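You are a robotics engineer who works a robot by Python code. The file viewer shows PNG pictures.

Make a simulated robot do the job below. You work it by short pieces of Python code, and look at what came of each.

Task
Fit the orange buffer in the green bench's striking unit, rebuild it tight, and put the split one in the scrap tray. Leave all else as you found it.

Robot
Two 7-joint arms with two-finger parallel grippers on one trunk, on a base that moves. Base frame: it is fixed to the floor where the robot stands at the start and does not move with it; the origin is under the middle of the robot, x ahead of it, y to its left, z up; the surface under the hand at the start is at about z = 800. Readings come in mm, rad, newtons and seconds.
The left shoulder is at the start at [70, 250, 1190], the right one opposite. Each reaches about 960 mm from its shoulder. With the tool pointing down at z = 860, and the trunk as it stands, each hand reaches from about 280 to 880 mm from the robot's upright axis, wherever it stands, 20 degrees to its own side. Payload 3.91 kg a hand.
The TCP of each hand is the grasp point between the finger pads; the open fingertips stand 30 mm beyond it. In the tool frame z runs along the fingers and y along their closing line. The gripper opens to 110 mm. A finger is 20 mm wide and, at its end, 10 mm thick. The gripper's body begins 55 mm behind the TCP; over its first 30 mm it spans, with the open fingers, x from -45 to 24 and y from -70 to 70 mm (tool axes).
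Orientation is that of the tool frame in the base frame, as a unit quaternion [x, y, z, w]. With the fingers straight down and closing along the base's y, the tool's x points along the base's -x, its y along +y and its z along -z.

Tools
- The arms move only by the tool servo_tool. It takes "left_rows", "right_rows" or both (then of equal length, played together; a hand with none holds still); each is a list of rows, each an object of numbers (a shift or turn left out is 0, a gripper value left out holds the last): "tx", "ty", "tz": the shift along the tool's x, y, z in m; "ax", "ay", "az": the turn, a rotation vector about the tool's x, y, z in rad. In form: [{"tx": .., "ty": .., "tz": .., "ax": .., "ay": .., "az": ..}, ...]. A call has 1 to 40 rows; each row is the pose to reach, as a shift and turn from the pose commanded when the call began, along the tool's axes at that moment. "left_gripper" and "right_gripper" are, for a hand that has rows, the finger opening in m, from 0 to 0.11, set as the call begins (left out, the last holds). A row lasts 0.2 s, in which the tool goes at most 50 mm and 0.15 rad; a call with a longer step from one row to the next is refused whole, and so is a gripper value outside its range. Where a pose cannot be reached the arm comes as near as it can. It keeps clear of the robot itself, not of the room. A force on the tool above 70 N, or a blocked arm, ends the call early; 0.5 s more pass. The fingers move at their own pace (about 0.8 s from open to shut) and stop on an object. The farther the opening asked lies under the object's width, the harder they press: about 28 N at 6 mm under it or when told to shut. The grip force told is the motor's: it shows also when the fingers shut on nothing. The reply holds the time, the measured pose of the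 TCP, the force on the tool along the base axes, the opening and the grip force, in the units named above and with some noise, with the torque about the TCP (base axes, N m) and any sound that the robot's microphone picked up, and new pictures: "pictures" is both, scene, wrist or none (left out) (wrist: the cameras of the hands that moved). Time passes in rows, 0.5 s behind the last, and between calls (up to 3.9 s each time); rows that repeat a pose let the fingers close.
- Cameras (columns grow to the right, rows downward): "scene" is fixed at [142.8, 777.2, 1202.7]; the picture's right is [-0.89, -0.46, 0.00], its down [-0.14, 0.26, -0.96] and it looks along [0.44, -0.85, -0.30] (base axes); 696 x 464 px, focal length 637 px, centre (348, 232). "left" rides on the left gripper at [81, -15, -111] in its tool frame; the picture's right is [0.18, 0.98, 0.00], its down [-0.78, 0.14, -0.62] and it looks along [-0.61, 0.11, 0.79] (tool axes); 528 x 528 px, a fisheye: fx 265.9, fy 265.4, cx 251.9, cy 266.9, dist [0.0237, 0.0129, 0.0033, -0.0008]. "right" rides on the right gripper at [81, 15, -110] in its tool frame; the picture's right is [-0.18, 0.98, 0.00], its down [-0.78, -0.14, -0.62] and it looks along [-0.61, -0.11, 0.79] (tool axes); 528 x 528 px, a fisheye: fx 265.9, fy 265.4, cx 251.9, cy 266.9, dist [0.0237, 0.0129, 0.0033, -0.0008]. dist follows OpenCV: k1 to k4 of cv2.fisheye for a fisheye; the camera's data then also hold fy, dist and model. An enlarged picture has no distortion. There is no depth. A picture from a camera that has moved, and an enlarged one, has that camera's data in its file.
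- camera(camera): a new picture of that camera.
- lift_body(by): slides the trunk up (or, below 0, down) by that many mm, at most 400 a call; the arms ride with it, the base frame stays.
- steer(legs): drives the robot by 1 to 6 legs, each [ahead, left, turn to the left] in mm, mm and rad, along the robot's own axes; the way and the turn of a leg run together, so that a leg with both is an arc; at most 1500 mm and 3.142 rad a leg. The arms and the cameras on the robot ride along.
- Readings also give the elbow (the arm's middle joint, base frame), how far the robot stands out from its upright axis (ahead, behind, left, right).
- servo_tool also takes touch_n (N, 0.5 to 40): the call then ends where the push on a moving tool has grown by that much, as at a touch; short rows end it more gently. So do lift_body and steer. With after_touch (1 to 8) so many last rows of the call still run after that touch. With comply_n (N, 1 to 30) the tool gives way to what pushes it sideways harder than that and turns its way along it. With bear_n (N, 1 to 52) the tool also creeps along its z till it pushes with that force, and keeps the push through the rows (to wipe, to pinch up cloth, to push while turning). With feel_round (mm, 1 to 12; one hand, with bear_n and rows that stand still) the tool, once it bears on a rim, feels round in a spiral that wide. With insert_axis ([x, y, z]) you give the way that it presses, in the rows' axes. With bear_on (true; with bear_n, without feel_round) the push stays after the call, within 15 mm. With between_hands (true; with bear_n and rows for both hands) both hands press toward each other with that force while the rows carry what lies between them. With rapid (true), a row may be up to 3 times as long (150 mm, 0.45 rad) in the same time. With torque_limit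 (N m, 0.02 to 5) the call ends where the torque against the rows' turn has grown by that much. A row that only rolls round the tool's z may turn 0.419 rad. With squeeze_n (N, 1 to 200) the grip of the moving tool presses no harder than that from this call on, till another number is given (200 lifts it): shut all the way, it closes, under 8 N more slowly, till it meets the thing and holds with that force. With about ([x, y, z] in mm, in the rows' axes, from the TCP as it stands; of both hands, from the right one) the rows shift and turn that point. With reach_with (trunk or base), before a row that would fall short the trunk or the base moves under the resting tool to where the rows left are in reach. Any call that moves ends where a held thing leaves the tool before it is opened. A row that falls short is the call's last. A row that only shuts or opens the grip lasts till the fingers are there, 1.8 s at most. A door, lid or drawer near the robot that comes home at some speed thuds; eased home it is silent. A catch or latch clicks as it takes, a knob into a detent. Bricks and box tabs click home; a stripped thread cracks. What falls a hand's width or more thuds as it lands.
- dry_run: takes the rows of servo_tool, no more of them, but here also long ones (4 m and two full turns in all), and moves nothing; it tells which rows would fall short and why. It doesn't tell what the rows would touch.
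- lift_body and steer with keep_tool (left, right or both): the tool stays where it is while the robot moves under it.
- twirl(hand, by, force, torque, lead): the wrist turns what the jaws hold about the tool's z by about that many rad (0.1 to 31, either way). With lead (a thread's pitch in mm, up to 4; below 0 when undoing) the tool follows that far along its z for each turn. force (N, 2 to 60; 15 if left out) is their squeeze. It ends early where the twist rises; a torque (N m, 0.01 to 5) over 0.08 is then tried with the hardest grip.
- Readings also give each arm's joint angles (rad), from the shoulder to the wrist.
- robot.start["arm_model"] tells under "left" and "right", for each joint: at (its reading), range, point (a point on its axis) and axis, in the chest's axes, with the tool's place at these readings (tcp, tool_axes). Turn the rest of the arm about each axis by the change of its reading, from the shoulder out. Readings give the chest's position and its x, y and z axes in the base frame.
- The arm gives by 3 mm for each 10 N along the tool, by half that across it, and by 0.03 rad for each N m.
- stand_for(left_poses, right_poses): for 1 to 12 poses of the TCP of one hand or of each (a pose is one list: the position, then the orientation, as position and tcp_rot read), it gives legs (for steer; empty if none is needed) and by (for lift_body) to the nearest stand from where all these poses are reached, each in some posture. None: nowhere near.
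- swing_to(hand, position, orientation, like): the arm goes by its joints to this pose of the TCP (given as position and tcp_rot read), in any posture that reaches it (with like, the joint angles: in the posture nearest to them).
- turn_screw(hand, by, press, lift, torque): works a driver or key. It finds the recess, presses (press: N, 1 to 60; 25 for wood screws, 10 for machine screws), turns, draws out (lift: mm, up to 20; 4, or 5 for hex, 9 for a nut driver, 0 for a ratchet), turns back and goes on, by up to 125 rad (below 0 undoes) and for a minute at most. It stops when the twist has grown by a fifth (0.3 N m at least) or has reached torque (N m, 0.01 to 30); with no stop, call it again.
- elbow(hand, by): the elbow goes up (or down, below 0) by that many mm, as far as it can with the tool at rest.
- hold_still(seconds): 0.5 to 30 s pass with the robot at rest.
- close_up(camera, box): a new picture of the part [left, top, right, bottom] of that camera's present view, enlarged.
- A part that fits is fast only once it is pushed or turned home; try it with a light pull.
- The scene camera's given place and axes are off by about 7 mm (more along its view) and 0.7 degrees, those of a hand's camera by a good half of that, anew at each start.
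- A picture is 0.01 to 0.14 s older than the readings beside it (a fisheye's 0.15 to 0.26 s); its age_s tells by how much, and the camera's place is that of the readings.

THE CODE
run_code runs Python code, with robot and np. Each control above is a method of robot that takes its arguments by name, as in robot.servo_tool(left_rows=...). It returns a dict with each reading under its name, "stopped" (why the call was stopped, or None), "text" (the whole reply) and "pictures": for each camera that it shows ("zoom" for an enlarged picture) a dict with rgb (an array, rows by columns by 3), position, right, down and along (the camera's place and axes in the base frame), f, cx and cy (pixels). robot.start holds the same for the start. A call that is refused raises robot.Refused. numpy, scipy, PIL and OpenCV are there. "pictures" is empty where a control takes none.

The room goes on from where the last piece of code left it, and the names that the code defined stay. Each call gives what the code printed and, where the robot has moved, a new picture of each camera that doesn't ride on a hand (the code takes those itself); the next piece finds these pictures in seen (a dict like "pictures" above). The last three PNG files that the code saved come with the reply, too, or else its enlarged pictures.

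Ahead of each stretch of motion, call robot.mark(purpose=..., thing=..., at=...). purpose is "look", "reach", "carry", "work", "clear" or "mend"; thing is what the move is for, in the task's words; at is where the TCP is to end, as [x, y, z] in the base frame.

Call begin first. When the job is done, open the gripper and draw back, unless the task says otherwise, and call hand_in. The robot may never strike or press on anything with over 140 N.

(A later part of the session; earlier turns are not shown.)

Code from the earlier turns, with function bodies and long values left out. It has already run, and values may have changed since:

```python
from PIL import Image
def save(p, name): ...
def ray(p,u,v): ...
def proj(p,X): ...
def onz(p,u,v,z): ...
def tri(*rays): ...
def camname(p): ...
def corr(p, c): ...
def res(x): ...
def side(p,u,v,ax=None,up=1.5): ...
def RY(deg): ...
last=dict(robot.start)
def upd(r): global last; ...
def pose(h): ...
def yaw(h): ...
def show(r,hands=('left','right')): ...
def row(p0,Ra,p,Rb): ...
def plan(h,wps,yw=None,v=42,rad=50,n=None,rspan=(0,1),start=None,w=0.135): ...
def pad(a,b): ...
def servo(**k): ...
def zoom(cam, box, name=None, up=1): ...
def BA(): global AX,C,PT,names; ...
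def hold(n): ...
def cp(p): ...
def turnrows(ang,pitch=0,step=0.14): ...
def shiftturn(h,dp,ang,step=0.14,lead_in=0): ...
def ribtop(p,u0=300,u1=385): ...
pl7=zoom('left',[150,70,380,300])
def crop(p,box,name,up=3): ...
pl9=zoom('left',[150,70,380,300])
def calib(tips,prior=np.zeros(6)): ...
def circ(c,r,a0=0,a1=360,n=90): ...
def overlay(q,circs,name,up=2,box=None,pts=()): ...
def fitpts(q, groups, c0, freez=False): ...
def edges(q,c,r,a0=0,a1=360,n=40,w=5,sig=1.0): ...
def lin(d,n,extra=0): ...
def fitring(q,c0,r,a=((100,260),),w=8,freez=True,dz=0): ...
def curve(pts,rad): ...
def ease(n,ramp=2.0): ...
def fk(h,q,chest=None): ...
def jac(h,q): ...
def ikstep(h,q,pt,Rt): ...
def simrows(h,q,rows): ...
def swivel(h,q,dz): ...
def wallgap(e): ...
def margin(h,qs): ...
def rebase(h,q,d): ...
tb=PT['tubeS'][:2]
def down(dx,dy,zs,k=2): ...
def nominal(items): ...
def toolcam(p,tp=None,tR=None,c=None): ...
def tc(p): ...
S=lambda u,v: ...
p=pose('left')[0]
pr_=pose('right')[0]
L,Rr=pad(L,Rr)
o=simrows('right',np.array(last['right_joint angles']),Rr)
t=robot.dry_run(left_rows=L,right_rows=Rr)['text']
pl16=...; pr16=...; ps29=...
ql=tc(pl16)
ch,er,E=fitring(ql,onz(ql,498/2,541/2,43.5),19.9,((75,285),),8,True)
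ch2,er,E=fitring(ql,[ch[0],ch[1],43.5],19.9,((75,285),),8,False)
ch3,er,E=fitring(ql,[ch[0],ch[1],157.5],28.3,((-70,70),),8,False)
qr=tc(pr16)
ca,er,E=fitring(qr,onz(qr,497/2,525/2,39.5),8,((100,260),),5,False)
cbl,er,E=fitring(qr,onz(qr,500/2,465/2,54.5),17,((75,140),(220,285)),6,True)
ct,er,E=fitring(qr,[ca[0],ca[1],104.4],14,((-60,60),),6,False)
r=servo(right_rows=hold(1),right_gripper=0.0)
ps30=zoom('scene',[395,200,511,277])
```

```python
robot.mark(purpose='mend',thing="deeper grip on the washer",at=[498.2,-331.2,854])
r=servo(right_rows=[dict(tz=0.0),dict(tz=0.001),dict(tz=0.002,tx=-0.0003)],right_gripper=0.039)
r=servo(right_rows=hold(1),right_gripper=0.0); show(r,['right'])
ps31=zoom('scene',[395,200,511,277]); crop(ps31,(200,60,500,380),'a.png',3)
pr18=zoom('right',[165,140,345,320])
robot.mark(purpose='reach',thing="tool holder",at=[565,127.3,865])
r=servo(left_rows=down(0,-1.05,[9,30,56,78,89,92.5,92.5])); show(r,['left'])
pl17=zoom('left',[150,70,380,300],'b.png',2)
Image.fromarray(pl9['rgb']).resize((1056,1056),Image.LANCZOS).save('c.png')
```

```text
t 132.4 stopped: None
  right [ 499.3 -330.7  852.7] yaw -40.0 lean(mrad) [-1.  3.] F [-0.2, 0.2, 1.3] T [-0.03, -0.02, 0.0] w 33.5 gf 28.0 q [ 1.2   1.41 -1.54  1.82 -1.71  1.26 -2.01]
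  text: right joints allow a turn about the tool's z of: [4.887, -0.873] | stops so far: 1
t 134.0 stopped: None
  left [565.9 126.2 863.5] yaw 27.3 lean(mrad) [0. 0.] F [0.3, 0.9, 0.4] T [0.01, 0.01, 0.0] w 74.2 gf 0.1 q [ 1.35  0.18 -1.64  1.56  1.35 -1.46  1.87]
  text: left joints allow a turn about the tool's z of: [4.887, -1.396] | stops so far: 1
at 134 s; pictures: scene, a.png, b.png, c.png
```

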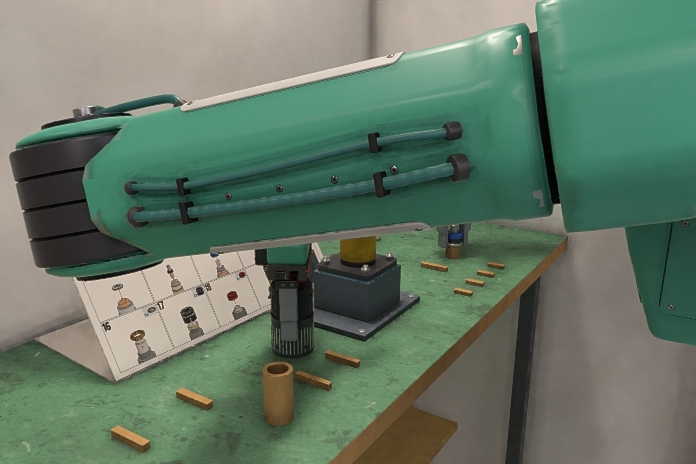

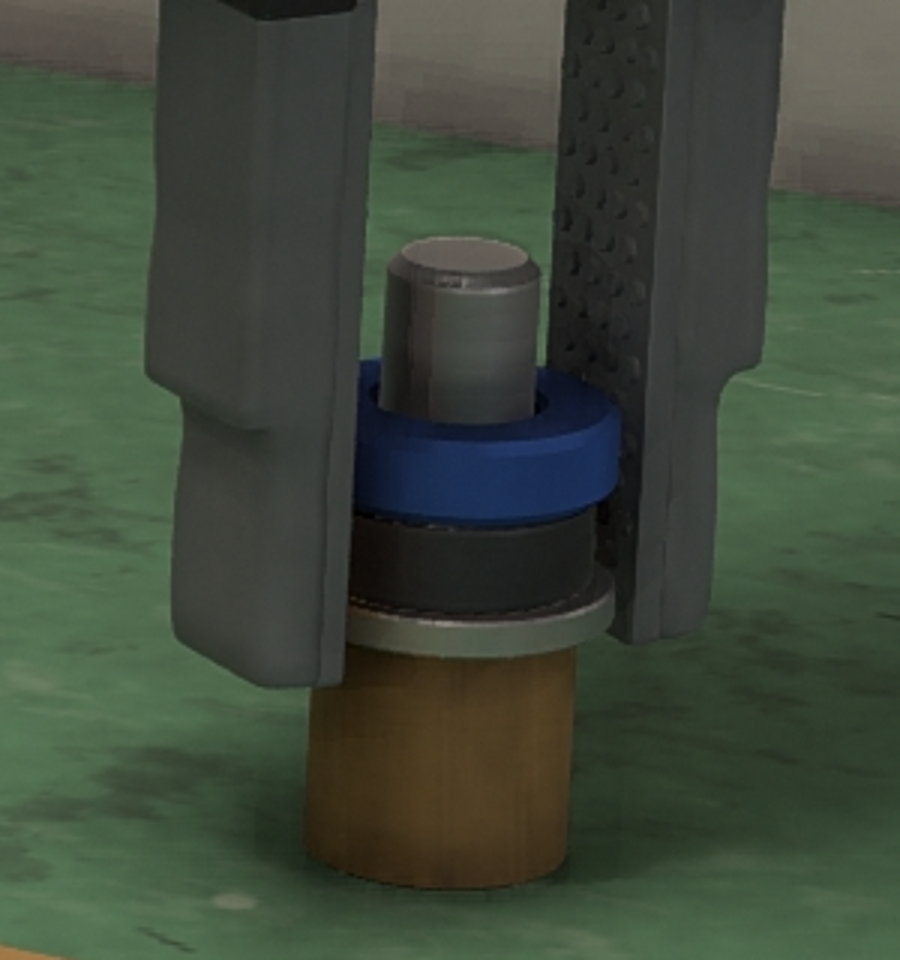

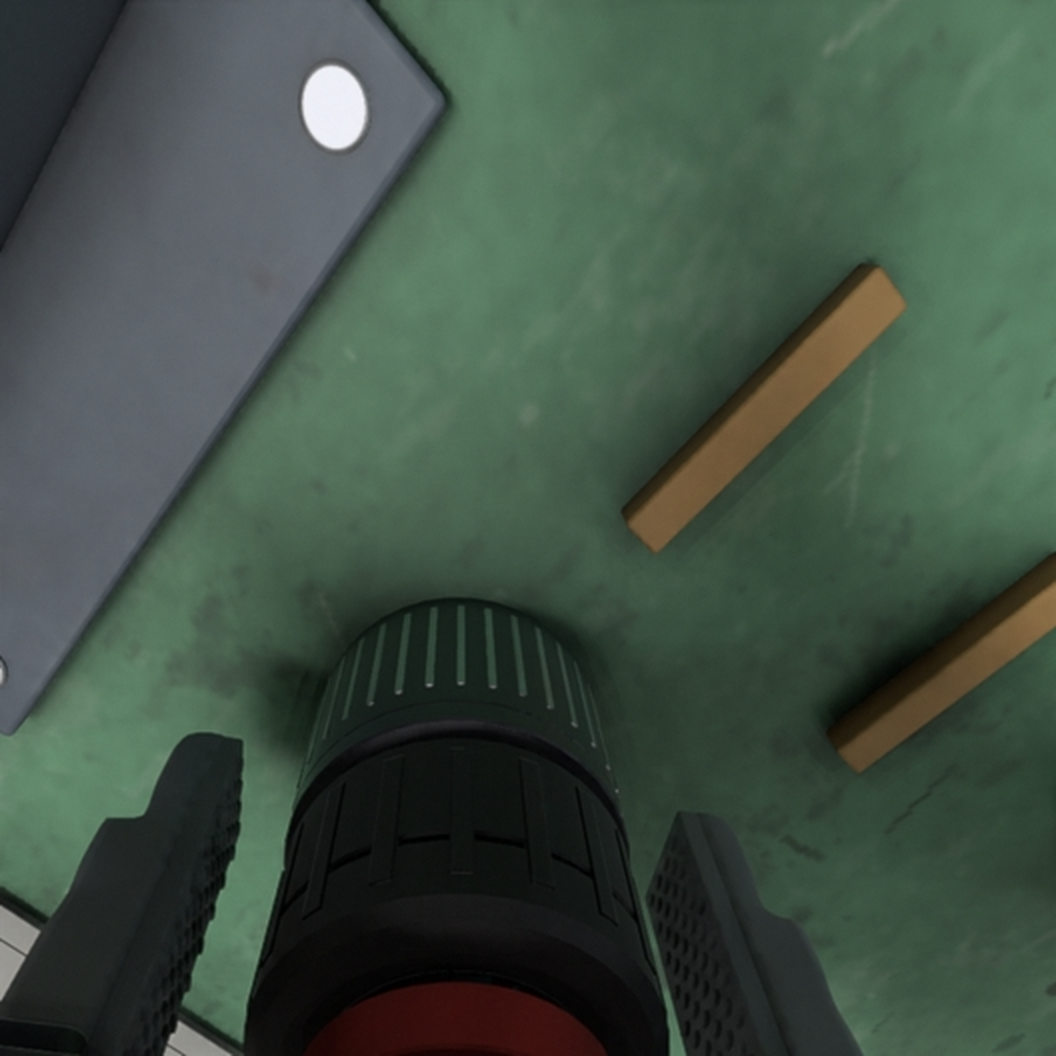

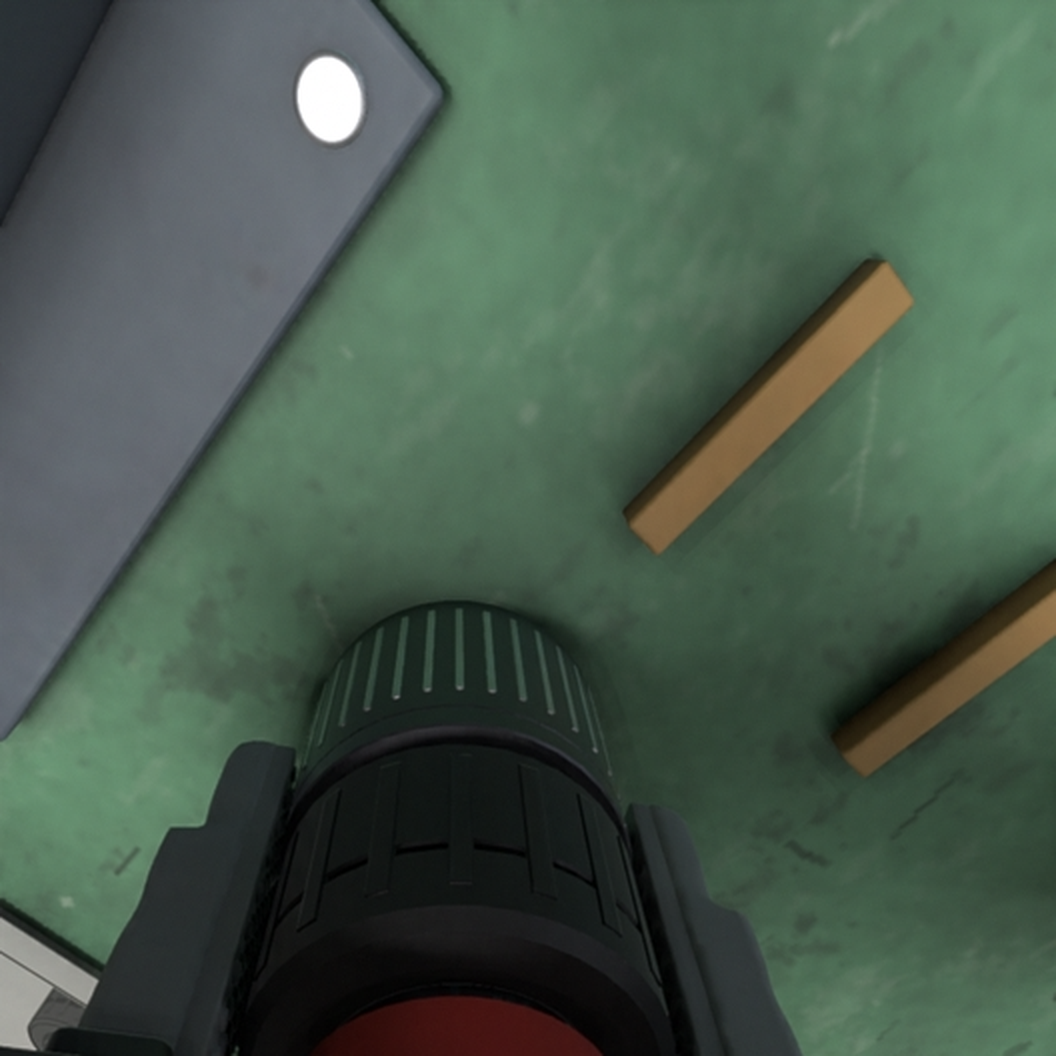

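```python
r=servo(left_rows=[dict(tz=0.0012)]*2,left_gripper=0.0); show(r,['left'])
pl18=zoom('left',[150,70,380,300])
if 55<last['left_grip_width']<58:
    pL=pose('left')[0]; pR=pose('right')[0]
    Lb=plan('left',[[pL[0],pL[1],960],[560,190,1118]],27,rad=[60],v=30)
    pre=[dict(tx=0.,ty=0.,tz=-z/1000,ax=0.,ay=0.,az=0.) for z in (2,6,12,20)]
    stR_=(pR+[0,0,20],pose('right')[1])
    body=plan('right',[[pR[0],pR[1],1020],[545.8,-23.5,1075],[545.8,-23.5,1040]],-40,rad=[100,28],v=30,start=stR_)
    for b in body: b['tz']-=0.020
    Rr=pre+body
    L,Rr=pad(Lb,Rr+[Rr[-1]])
    o=simrows('right',np.array(last['right_joint angles']),Rr); ol=simrows('left',np.array(last['left_joint angles']),L)
    print(len(L),min(wallgap(x[2]) for x in o),min(np.linalg.norm((a[0]-b[0])[:2]) for a,b in zip(o,ol)),np.round([x[0] for x in o]).tolist())
    t=robot.dry_run(left_rows=L,right_rows=Rr)['text']; print(t)
    if 'every row' in t and min(wallgap(x[2]) for x in o)>35:
        robot.mark(purpose='carry',thing="washer with anvil and blue ring (right hand), tool holder (left hand)",at=[545.8,-23.5,1013])
        r=servo(left_rows=L,right_rows=Rr); show(r); print(last['left_elbow'],last['right_elbow'])
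        pr19=zoom('right',[165,140,345,320],'b.png',2)
        ps32=zoom('scene',[300,145,416,222]); crop(ps32,(180,30,520,400),'a.png',3)
```

```text
t 135.0 stopped: None
  left [566.4 126.5 863.5] yaw 26.8 lean(mrad) [0. 0.] F [-1.9, -0.7, 2.7] T [0.19, 0.09, 0.0] w 56.9 gf 27.8 q [ 1.35  0.18 -1.63  1.55  1.35 -1.46  1.86]
  text: left joints allow a turn about the tool's z of: [4.887, -1.396] | stops so far: 1
23 54.349651251841465 215.8501279497084 [[496.0, -333.0, 858.0], [496.0, -333.0, 862.0], [496.0, -333.0, 868.0], [496.0, -333.0, 876.0], [496.0, -333.0, 883.0], [496.0, -333.0, 904.0], [496.0, -333.0, 933.0], [496.0, -329.0, 962.0], [498.0, -318.0, 988.0], [501.0, -301.0, 1011.0], [504.0, -277.0, 1027.0], [508.0, -251.0, 1037.0], [512.0, -223.0, 1043.0], [516.0, -195.0, 1048.0], [521.0, -167.0, 1053.0], [525.0, -139.0, 1058.0], [529.0, -111.0, 1063.0], [533.0, -83.0, 1068.0], [538.0, -55.0, 1073.0], [541.0, -29.0, 1065.0], [542.0, -26.0, 1049.0], [542.0, -26.0, 1043.0], [542.0, -26.0, 1043.0]]
every row is in reach
t 140.4 stopped: None
  left [ 560.2  191.  1117.8] yaw 26.8 lean(mrad) [ 0. -2.] F [-0.7, 0.8, -6.9] T [0.0, -0.01, -0.01] w 56.9 gf 28.4 q [ 1.68  0.34 -1.39  1.71  1.7  -1.77  1.87]
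  right [ 544.4  -26.3 1038.7] yaw -39.9 lean(mrad) [-3. -3.] F [-0.6, -0.1, -1.5] T [-0.02, 0.02, 0.02] w 33.5 gf 28.0 q [ 1.53  0.84 -1.41  1.99 -1.54  1.71 -1.29]
  text: left joints allow a turn about the tool's z of: [4.887, -1.047] | right joints allow a turn about the tool's z of: [4.189, -1.571] | stops so far: 1
[472.3, 545.1, 1234.9] [371.6, -349.4, 1183.6]
at 140 s; pictures: scene, b.png, a.png
```

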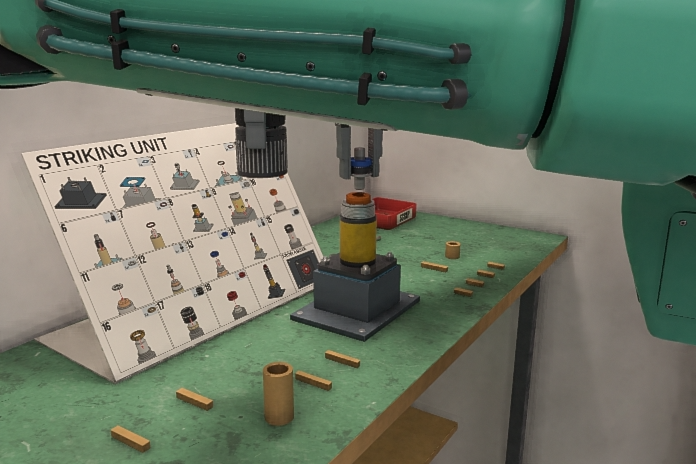

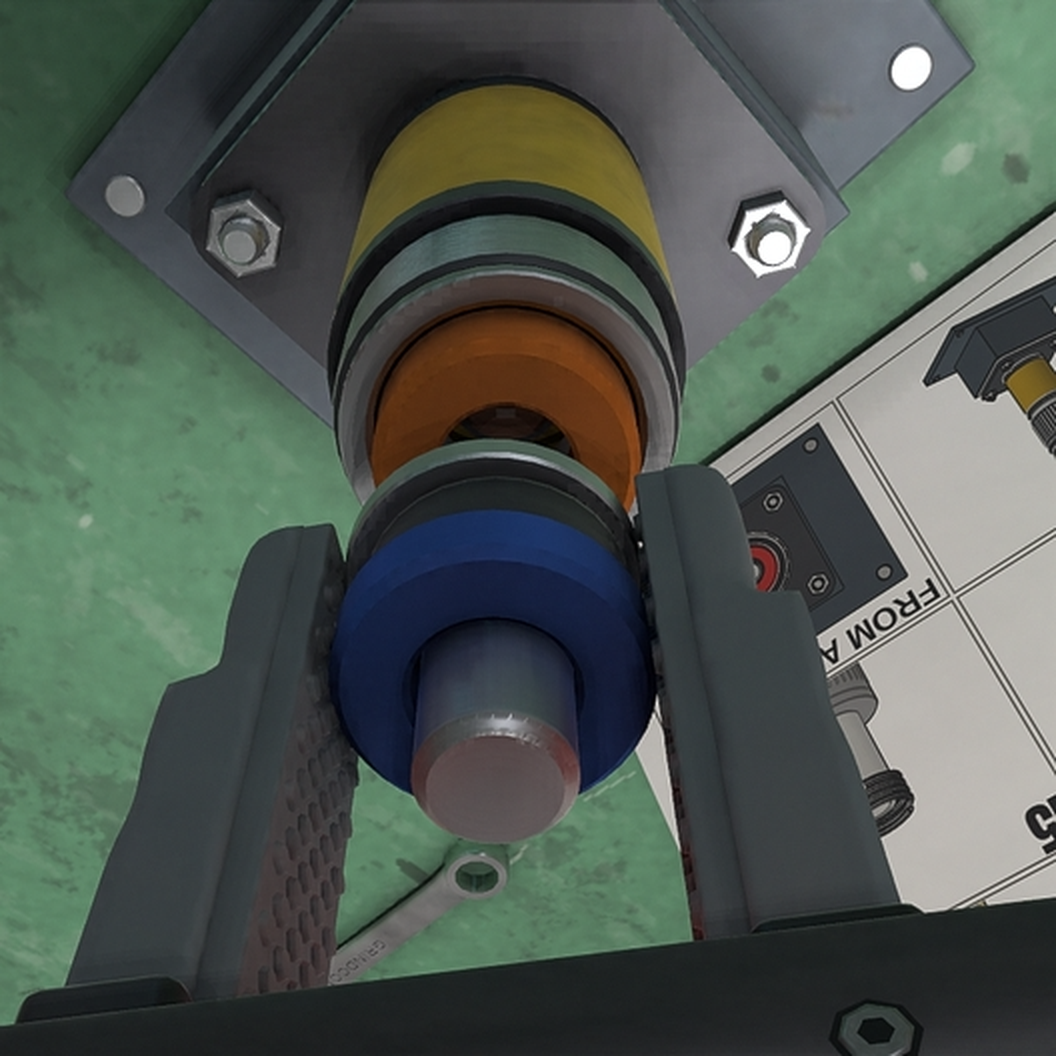

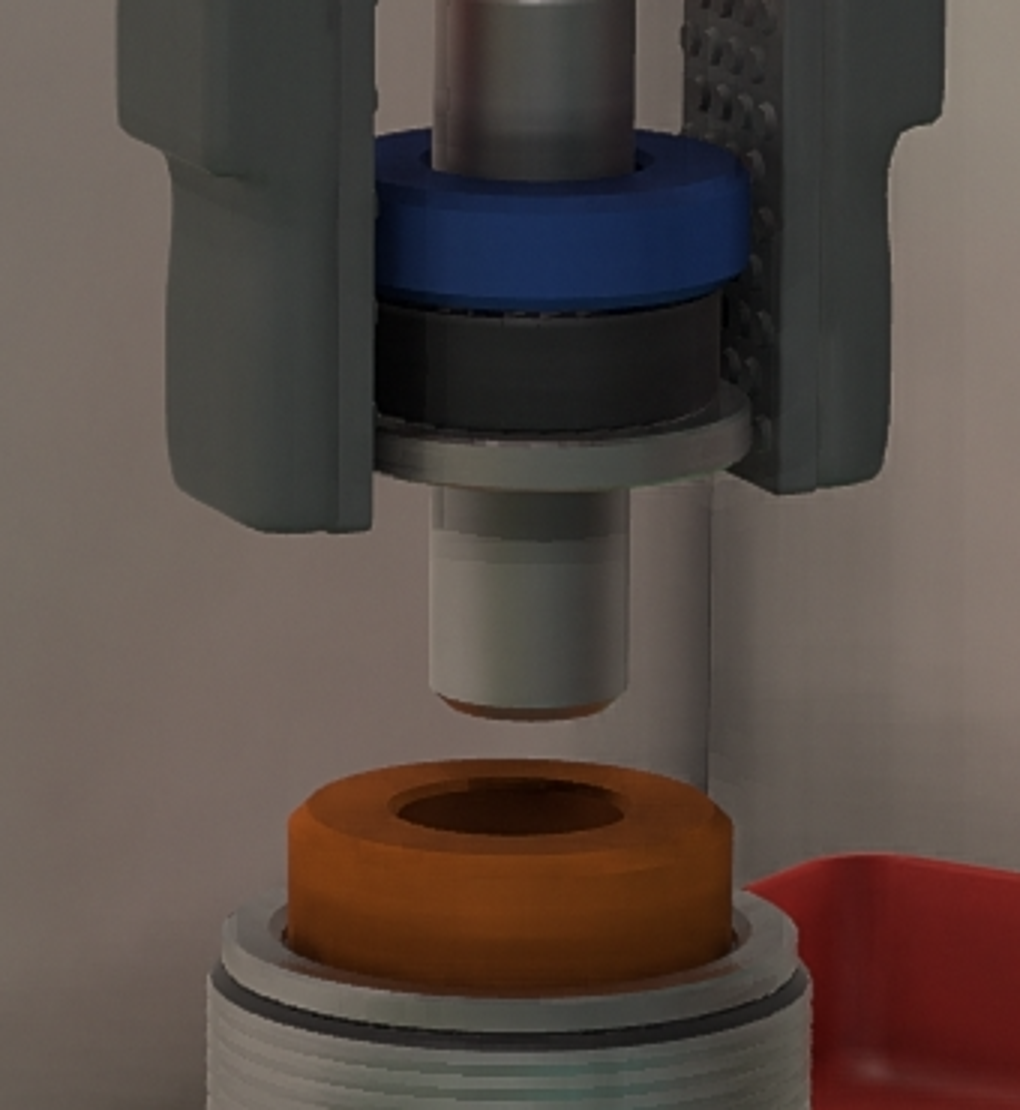

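```python
S=lambda u,v: side(ps32,180+u/3,30+v/3,up=1)
print('shank',S(429,685),S(627,685),S(528,703),'buffer',S(289,822),S(733,822),'top',S(511,806),'tips',S(575,513),'washer front',S(540,491))
qr=tc(pr19)
cw,er,E=fitring(qr,[-0.3,0,26.2],17,((-55,55),),6,False); print('washer',cw,er)
ca,er,E4=fitring(qr,onz(qr,495/2,777/2,-10.5),8,((100,260),),5,False); print('anvil top',ca,er)
cs,er,E3=fitring(qr,[0,1.3,69.3],24.5,((-70,70),),5,False); print('thread',cs,er)
cb,er,E5=fitring(qr,[cs[0],cs[1],55.8],9.2,((-50,50),),4,False); print('bore',cb,er)
cb2,er,E6=fitring(qr,[cs[0],cs[1],66.5],18.2,((-70,70),),4,False); print('seat',cb2,er)
overlay(qr,[(cw,17,-80,80),(ca,8),(cs,24.5,-90,90),(cb,9.2,-80,80),(cb2,18.2,-80,80)],'a.png',3,(120,80,390,430),[E,E3,E4,E5,E6])
```

```text
shank (5.72, 993.1) (-10.21, 993.2) (-2.25, 991.7) buffer (16.99, 981.8) (-18.87, 982.0) top (-0.94, 983.2) tips (-5.92, 1007.3) washer front (-3.1, 1009.1)
washer [-1.02 -1.02 26.2 ] 0.25425137231555794
anvil top [  0.39   0.2  -10.5 ] 0.13477133556795273
thread [-1.16  0.9  69.3 ] 0.08169842284130269
bore [-0.64  1.06 55.8 ] 0.11585665705039183
seat [-1.21  1.13 66.5 ] 0.14846354413156604
at 140 s; pictures: a.png
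```

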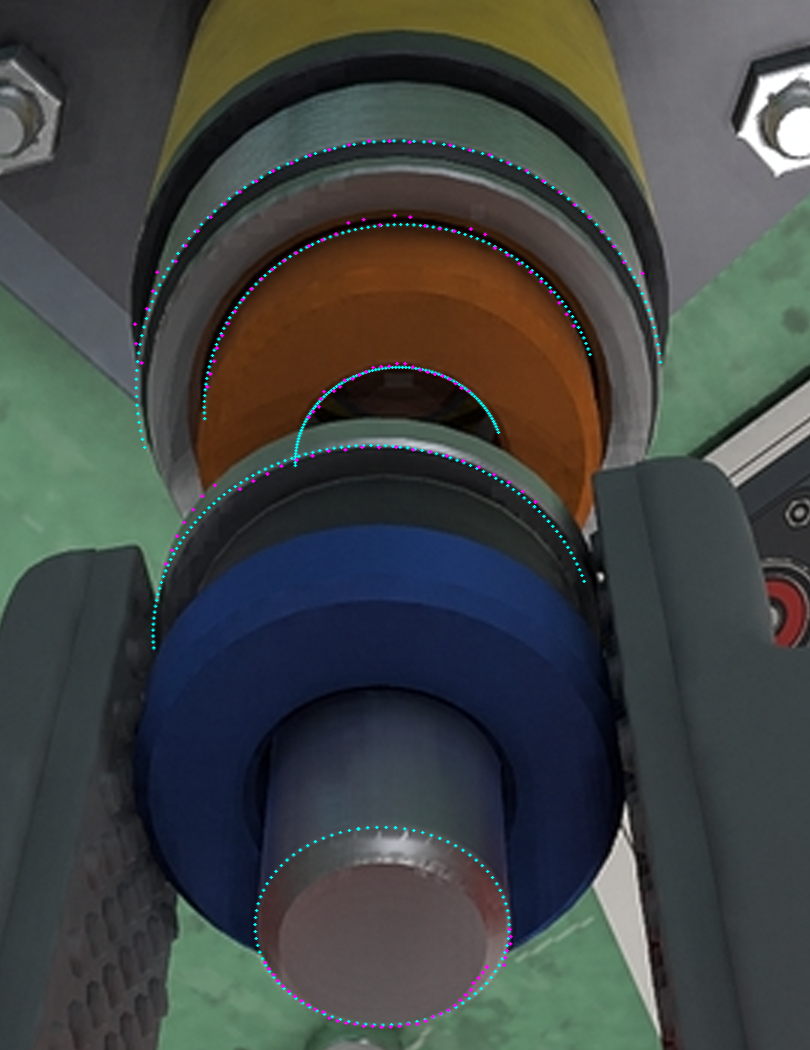

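```python
robot.mark(purpose='carry',thing="washer, anvil and blue ring onto the orange buffer",at=[545.8,-24.5,1013.5])
r=servo(right_rows=down(-1.4,0.75,[1.5,4,6.5,9,11.5,15,19,22,24,25.2]),touch_n=4); show(r,['right'])
ps33=zoom('scene',[300,158,416,235]); crop(ps33,(180,20,520,340),'a.png',3)
```

```text
t 142.7 stopped: None
  right [ 547.1  -25.1 1015.5] yaw -39.9 lean(mrad) [-1. -4.] F [1.1, 0.5, -1.6] T [0.0, -0.01, 0.03] w 33.5 gf 27.6 q [ 1.5   0.84 -1.43  1.99 -1.59  1.67 -1.29]
  text: right joints allow a turn about the tool's z of: [4.189, -1.571] | stops so far: 1
at 143 s; pictures: scene, a.png
```

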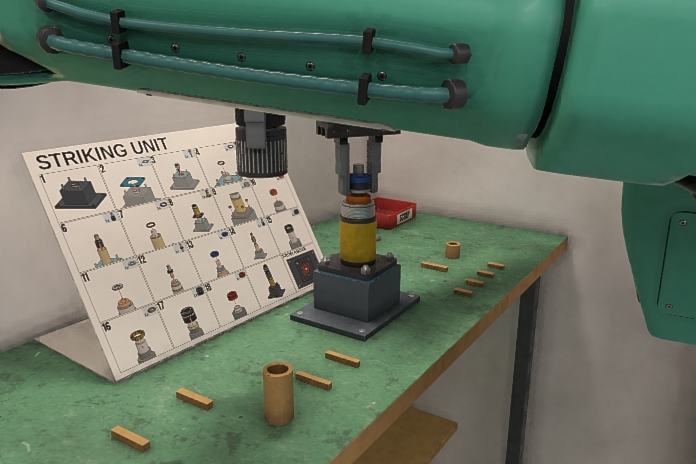

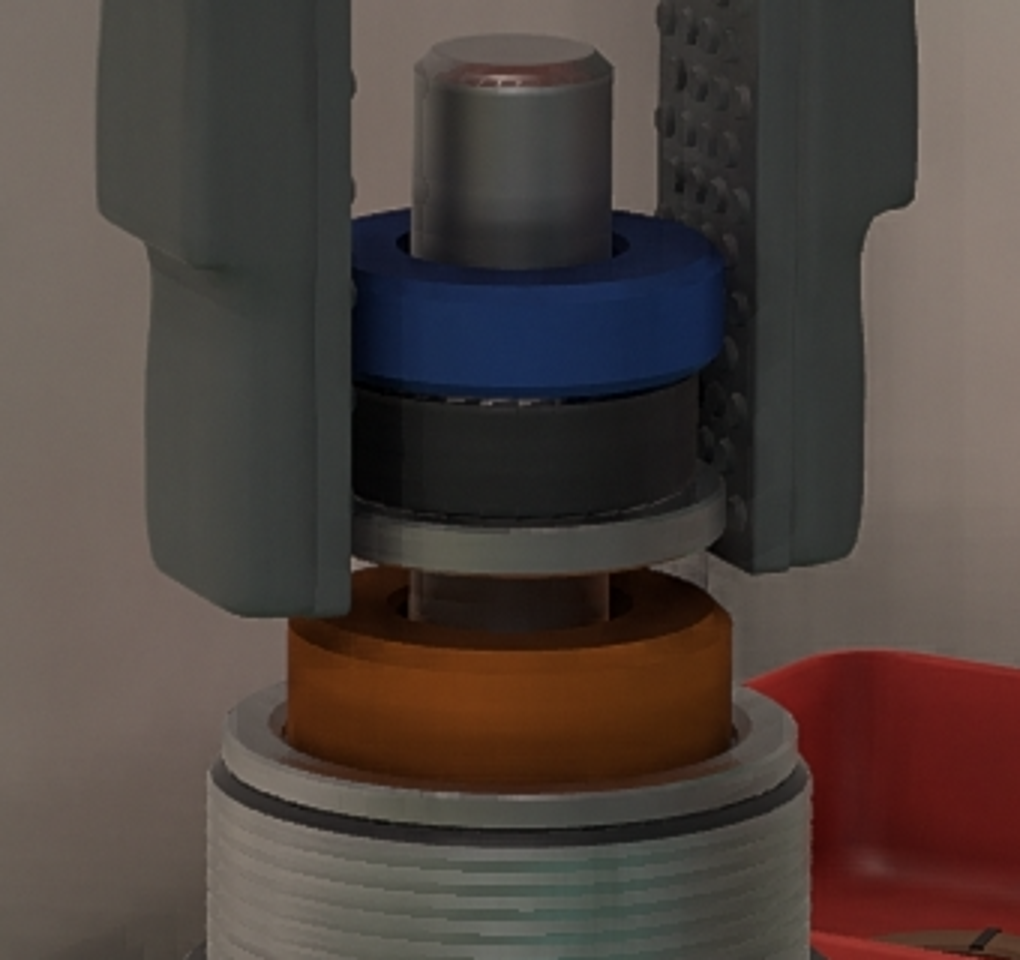

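```python
r=servo(right_rows=down(0,0,[1,2.0]),touch_n=4); show(r,['right'])
robot.mark(purpose='clear',thing="washer, anvil and blue ring",at=[450,-190,1150])
r=servo(right_rows=hold(1),right_gripper=0.056); show(r,['right'])
ps34=zoom('scene',[300,158,416,235]); crop(ps34,(180,20,520,340),'a.png',3)
pr20=zoom('right',[165,140,345,320],'b.png',2)
```

```text
t 143.4 stopped: None
  right [ 546.4  -24.1 1012.5] yaw -39.9 lean(mrad) [ 1. -3.] F [1.2, 0.3, 0.2] T [0.06, -0.04, -0.03] w 33.5 gf 28.2 q [ 1.49  0.84 -1.43  1.99 -1.59  1.67 -1.29]
  text: right joints allow a turn about the tool's z of: [4.189, -1.571] | stops so far: 1
t 144.0 stopped: None
  right [ 546.4  -24.4 1012.2] yaw -39.9 lean(mrad) [-1. -2.] F [0.6, 0.0, 0.0] T [0.04, -0.04, 0.0] w 56.2 gf 0.1 q [ 1.49  0.84 -1.43  1.99 -1.59  1.67 -1.3 ]
  text: right joints allow a turn about the tool's z of: [4.189, -1.571] | stops so far: 1
at 144 s; pictures: scene, a.png, b.png
```

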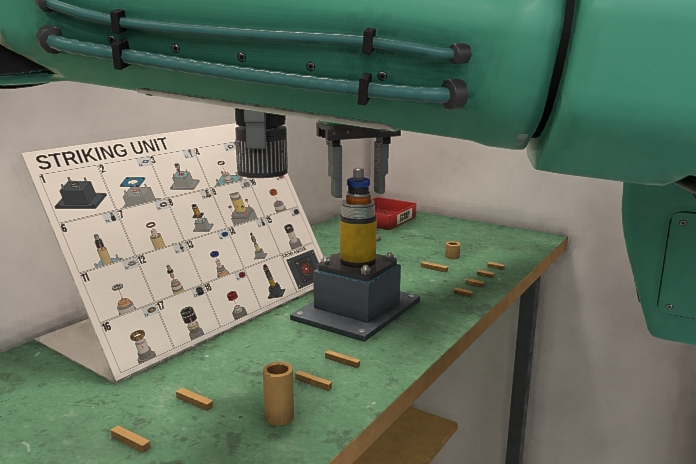

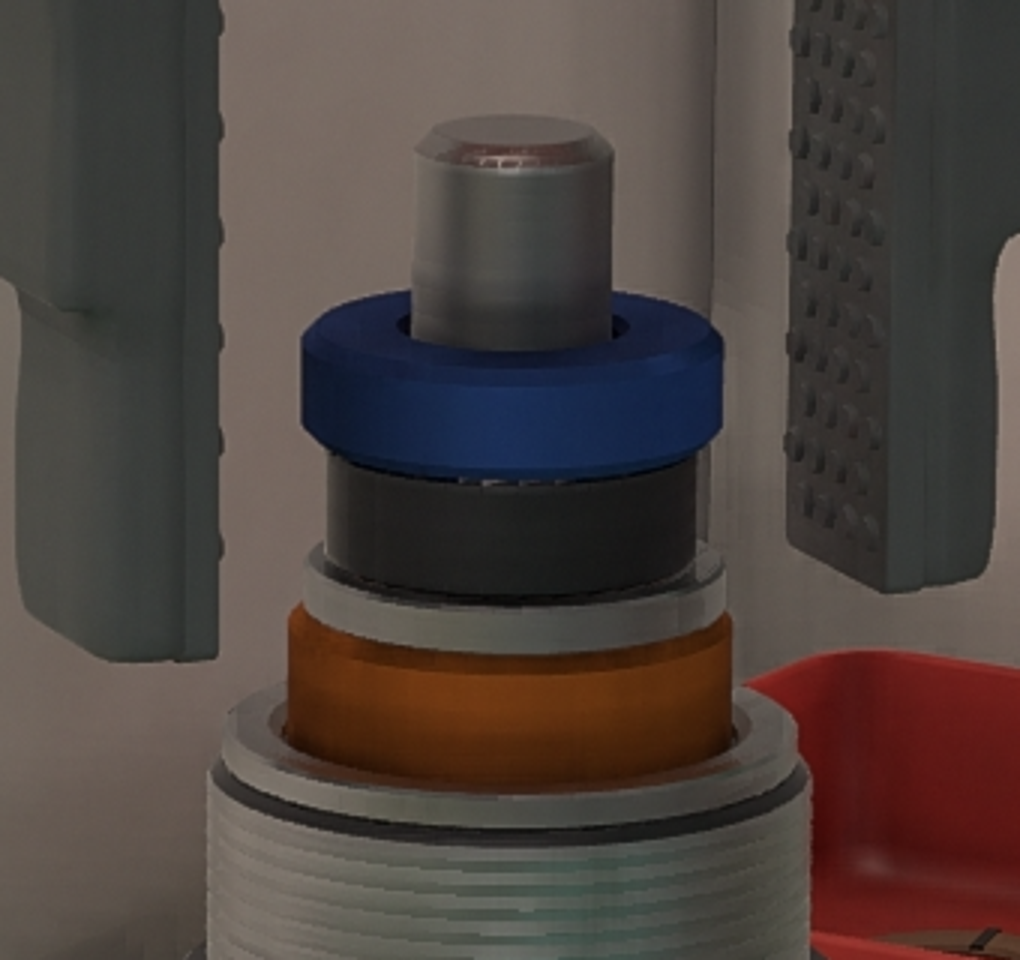

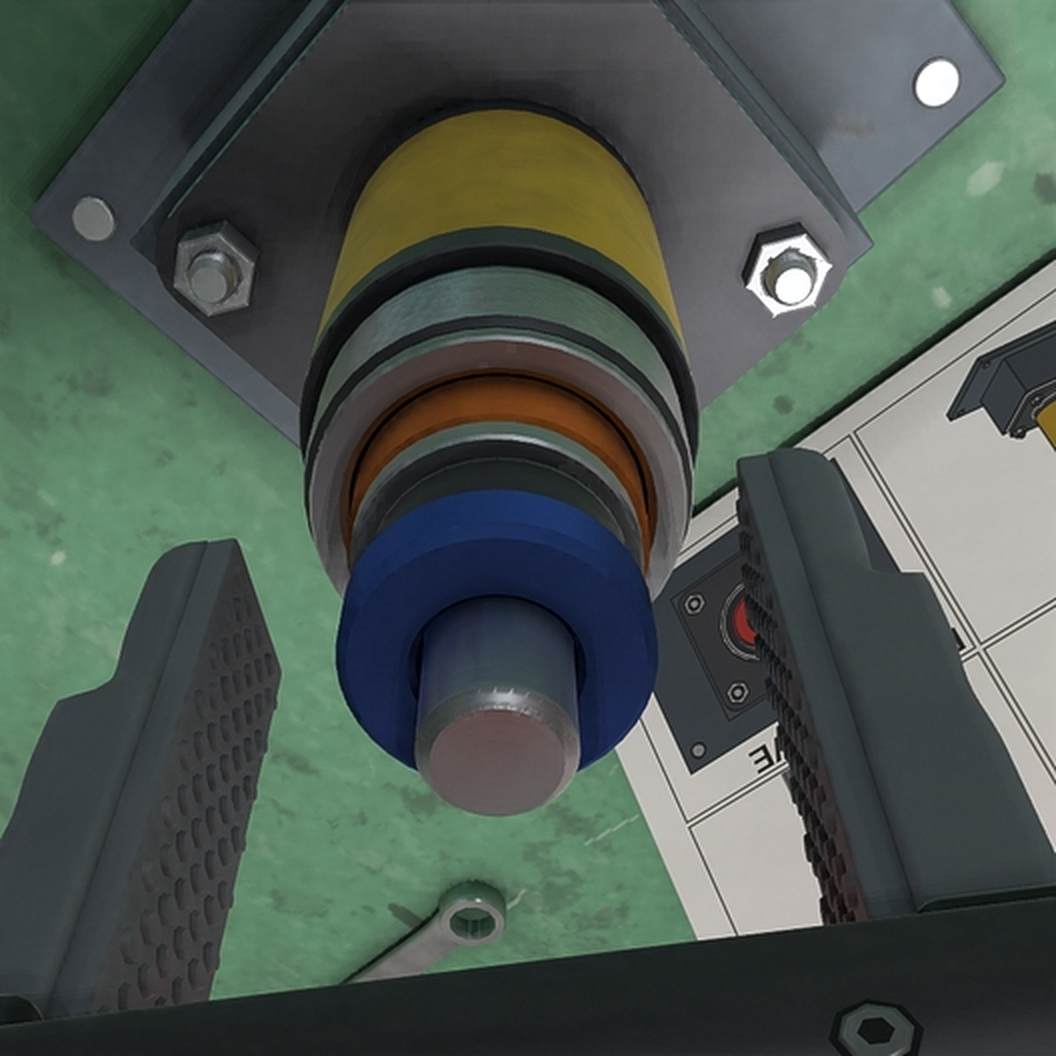

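```python
pR=pose('right')[0]
Rr=plan('right',[[pR[0],pR[1],1100],[480,-230,1110]],-40,rad=[35],v=38)
Lb=plan('left',[[546.3,-23.8,1125],[546.3,-23.8,1097]],27,rad=[24],v=30)
L,Rr=pad(hold(4)+Lb+[Lb[-1]],Rr)
o=simrows('right',np.array(last['right_joint angles']),Rr); ol=simrows('left',np.array(last['left_joint angles']),L)
print(len(L),min(wallgap(x[2]) for x in o),min(np.linalg.norm((a[0]-b[0])[:2]) for a,b in zip(o,ol)),margin('right',[x[1] for x in o]),margin('left',[x[1] for x in ol]))
t=robot.dry_run(left_rows=L,right_rows=Rr)['text']; print(t)
if 'every row' in t and min(wallgap(x[2]) for x in o)>35:
    robot.mark(purpose='carry',thing="tool holder back onto the barrel, while the right hand draws back",at=[546.3,-23.8,1029])
    r=servo(left_rows=L,right_rows=Rr); show(r); print(last['left_elbow'],last['right_elbow'])
    pl19=zoom('left',[150,70,380,300],'b.png',2)
    ps35=zoom('scene',[290,125,430,218],'a.png',1.5)
```

```text
15 69.74316477964192 216.73672046686568 [1.35 1.22 1.14 0.45 1.29 0.17 1.29] [1.25 0.21 1.12 0.8  1.16 0.24 1.07]
every row is in reach
t 147.5 stopped: None
  left [ 546.   -24.5 1096.5] yaw 27.4 lean(mrad) [10.  0.] F [0.5, 0.3, -6.9] T [-0.01, 0.01, -0.01] w 56.9 gf 28.2 q [ 1.69 -0.19 -1.43  1.25  1.63 -1.71  1.93]
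  right [ 479.  -229.7 1109.6] yaw -39.9 lean(mrad) [-1. -2.] F [-0.9, 0.1, 0.3] T [0.01, 0.0, -0.03] w 56.2 gf 0.1 q [ 1.67  1.34 -1.34  2.06 -1.4   1.84 -1.7 ]
  text: left joints allow a turn about the tool's z of: [4.887, -1.047] | right joints allow a turn about the tool's z of: [4.712, -1.222] | stops so far: 1
[476.4, 338.3, 1233.0] [196.3, -450.0, 1201.7]
at 147 s; pictures: scene, b.png, a.png
```

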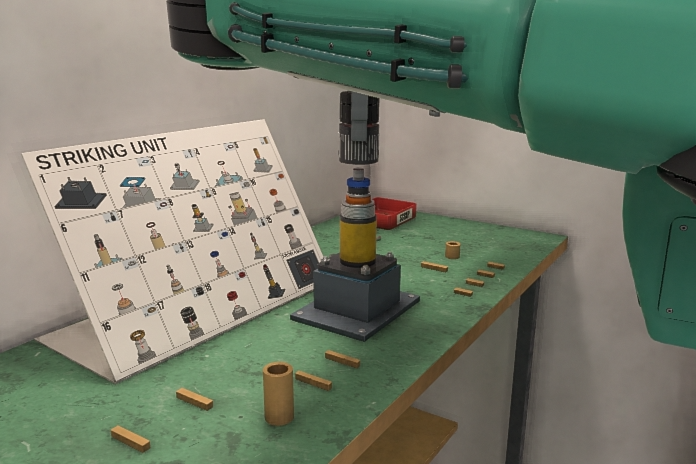

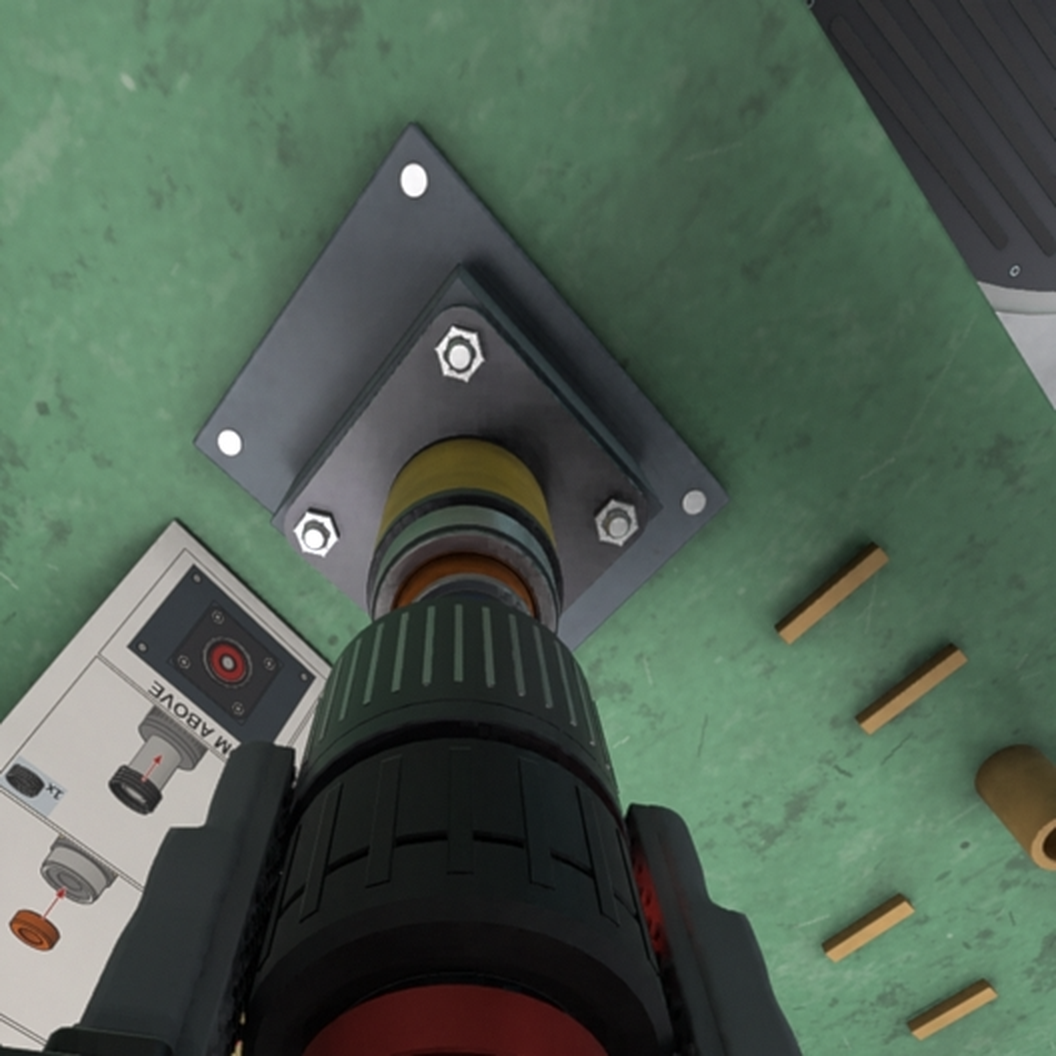

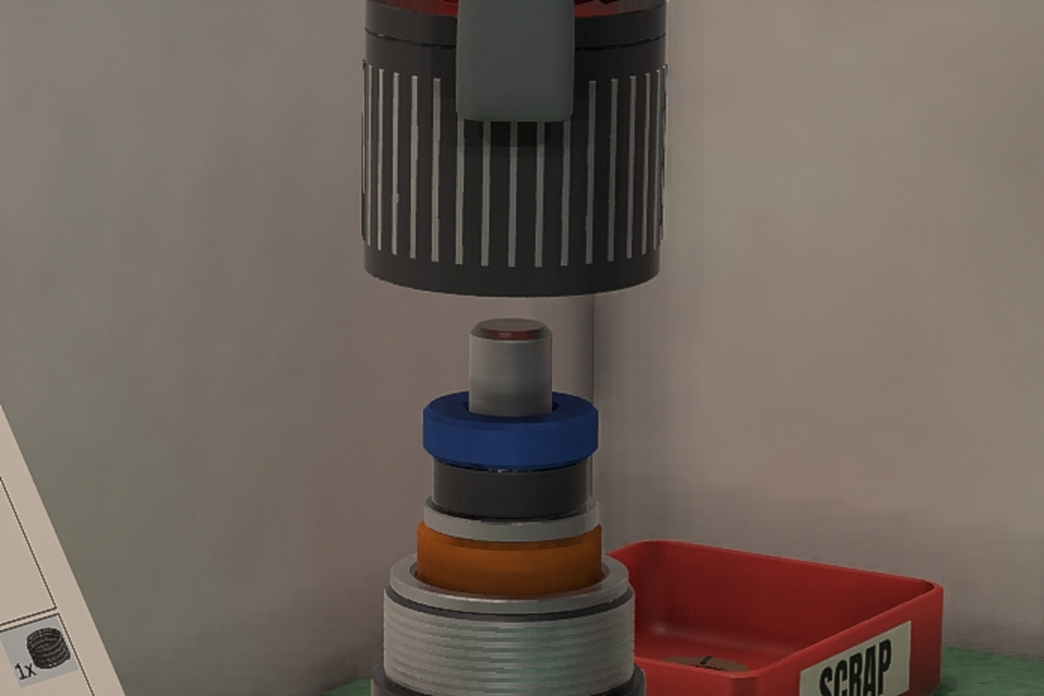

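```python
print('holder',side(ps35,365,30),side(ps35,666,30),side(ps35,364,265),side(ps35,660,265),'thread',side(ps35,384,610),side(ps35,635,610))
ql=tc(pl19)
ch,er,E=fitring(ql,[1,0,64],28.3,((-62,62),),5,False); print('holder foot',ch,er)
cs,er,E3=fitring(ql,[1,1,128.5],24.5,((-70,70),),5,False); print('thread',cs,er)
cy,er,E4=fitring(ql,[cs[0],cs[1],153],27,((-70,70),),4,False); print('yellow',cy,er)
cst=(onz(ql,314/2,538/2,206)+onz(ql,618/2,526/2,206))/2; print('studs',cst)
overlay(ql,[(ch,28.3,-80,80),(cs,24.5,-90,90),(cy,27,-80,80)],'a.png',4,(120,180,340,400),[E,E3,E4])
# reference: the holder when it stood on the thread
q7=tc(pl7); c7,er,_=fitring(q7,[1,0,63],28.3,((-62,62),),5,False); print('ref foot',c7,er)
```

```text
holder (27.03, 1078.4) (-29.84, 1078.6) (27.35, 1033.5) (-29.39, 1033.8) thread (23.64, 965.1) (-25.54, 965.4)
holder foot [ 0.27 -0.23 64.  ] 0.3214198935052295
thread [  0.41   3.72 128.5 ] 0.4447182271022889
yellow [  0.37   2.03 153.  ] 0.11244805927318069
studs [  2.06   2.02 206.  ]
ref foot [-0.23 -0.27 63.  ] 0.35498895639126005
at 147 s; pictures: a.png
```

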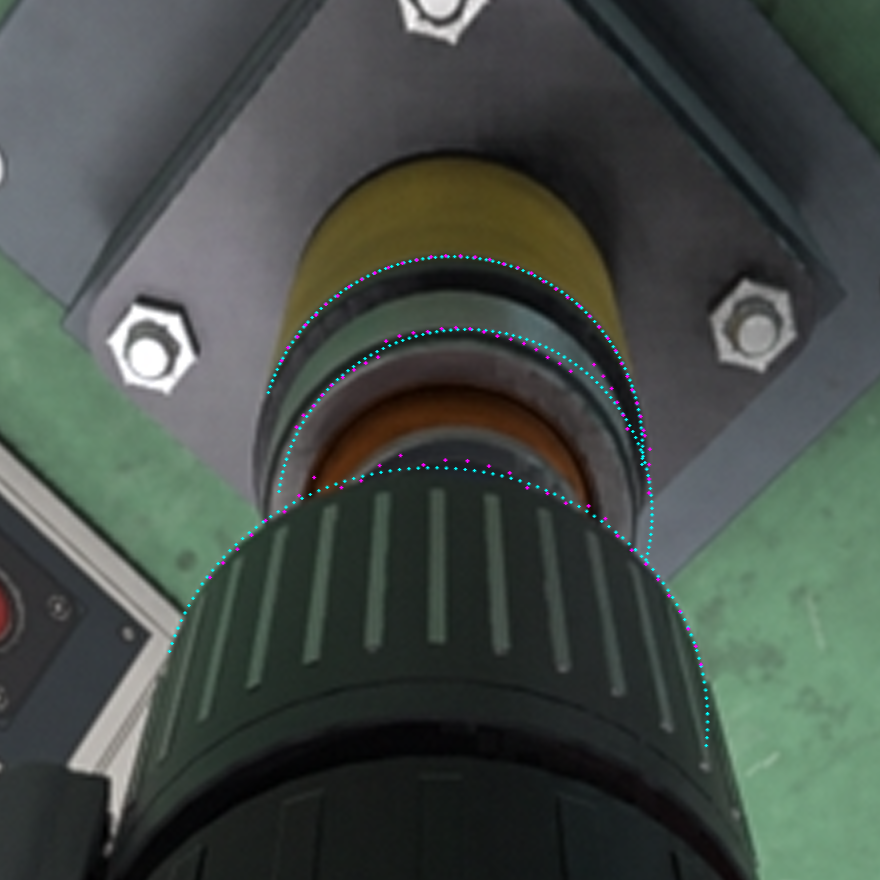

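```python
zs=[1.5,5,10,16,22,28,34,40,45,48,50]
rows=down(0.0,1.8,zs)
for i,w in enumerate(rows): w['ay']=0.005*min(1,(i+1)/2); w['ax']=-0.002*min(1,(i+1)/2)
r=servo(left_rows=rows,about=[0,0,64],touch_n=5); show(r,['left'])
pl20=zoom('left',[150,70,380,300],'b.png',2)
ps36=zoom('scene',[300,150,416,227],'a.png',1.5)
ql=tc(pl20)
cy,er,E4=fitring(ql,[0,0,103],27,((-70,70),),5,False); print('yellow',cy,er)
c7y,er,E4=fitring(q7,[0,0,85],27,((-60,60),),4,False); print('ref yellow',c7y,er)
Image.fromarray(pl7['rgb']).resize((1056,1056),Image.LANCZOS).save('c.png')
```

```text
t 150.2 stopped: None
  left [ 545.7  -22.6 1047.2] yaw 27.4 lean(mrad) [-2. -0.] F [-0.6, 0.4, -6.8] T [0.03, 0.01, 0.0] w 56.9 gf 28.4 q [ 1.61 -0.17 -1.48  1.28  1.58 -1.66  1.94]
  text: left joints allow a turn about the tool's z of: [4.887, -1.047] | stops so far: 1
yellow [  0.76  -1.03 103.  ] 0.04015697524309658
ref yellow [-1.17 -0.4  85.  ] 0.06783122235785477
at 150 s; pictures: scene, b.png, a.png, c.png
```

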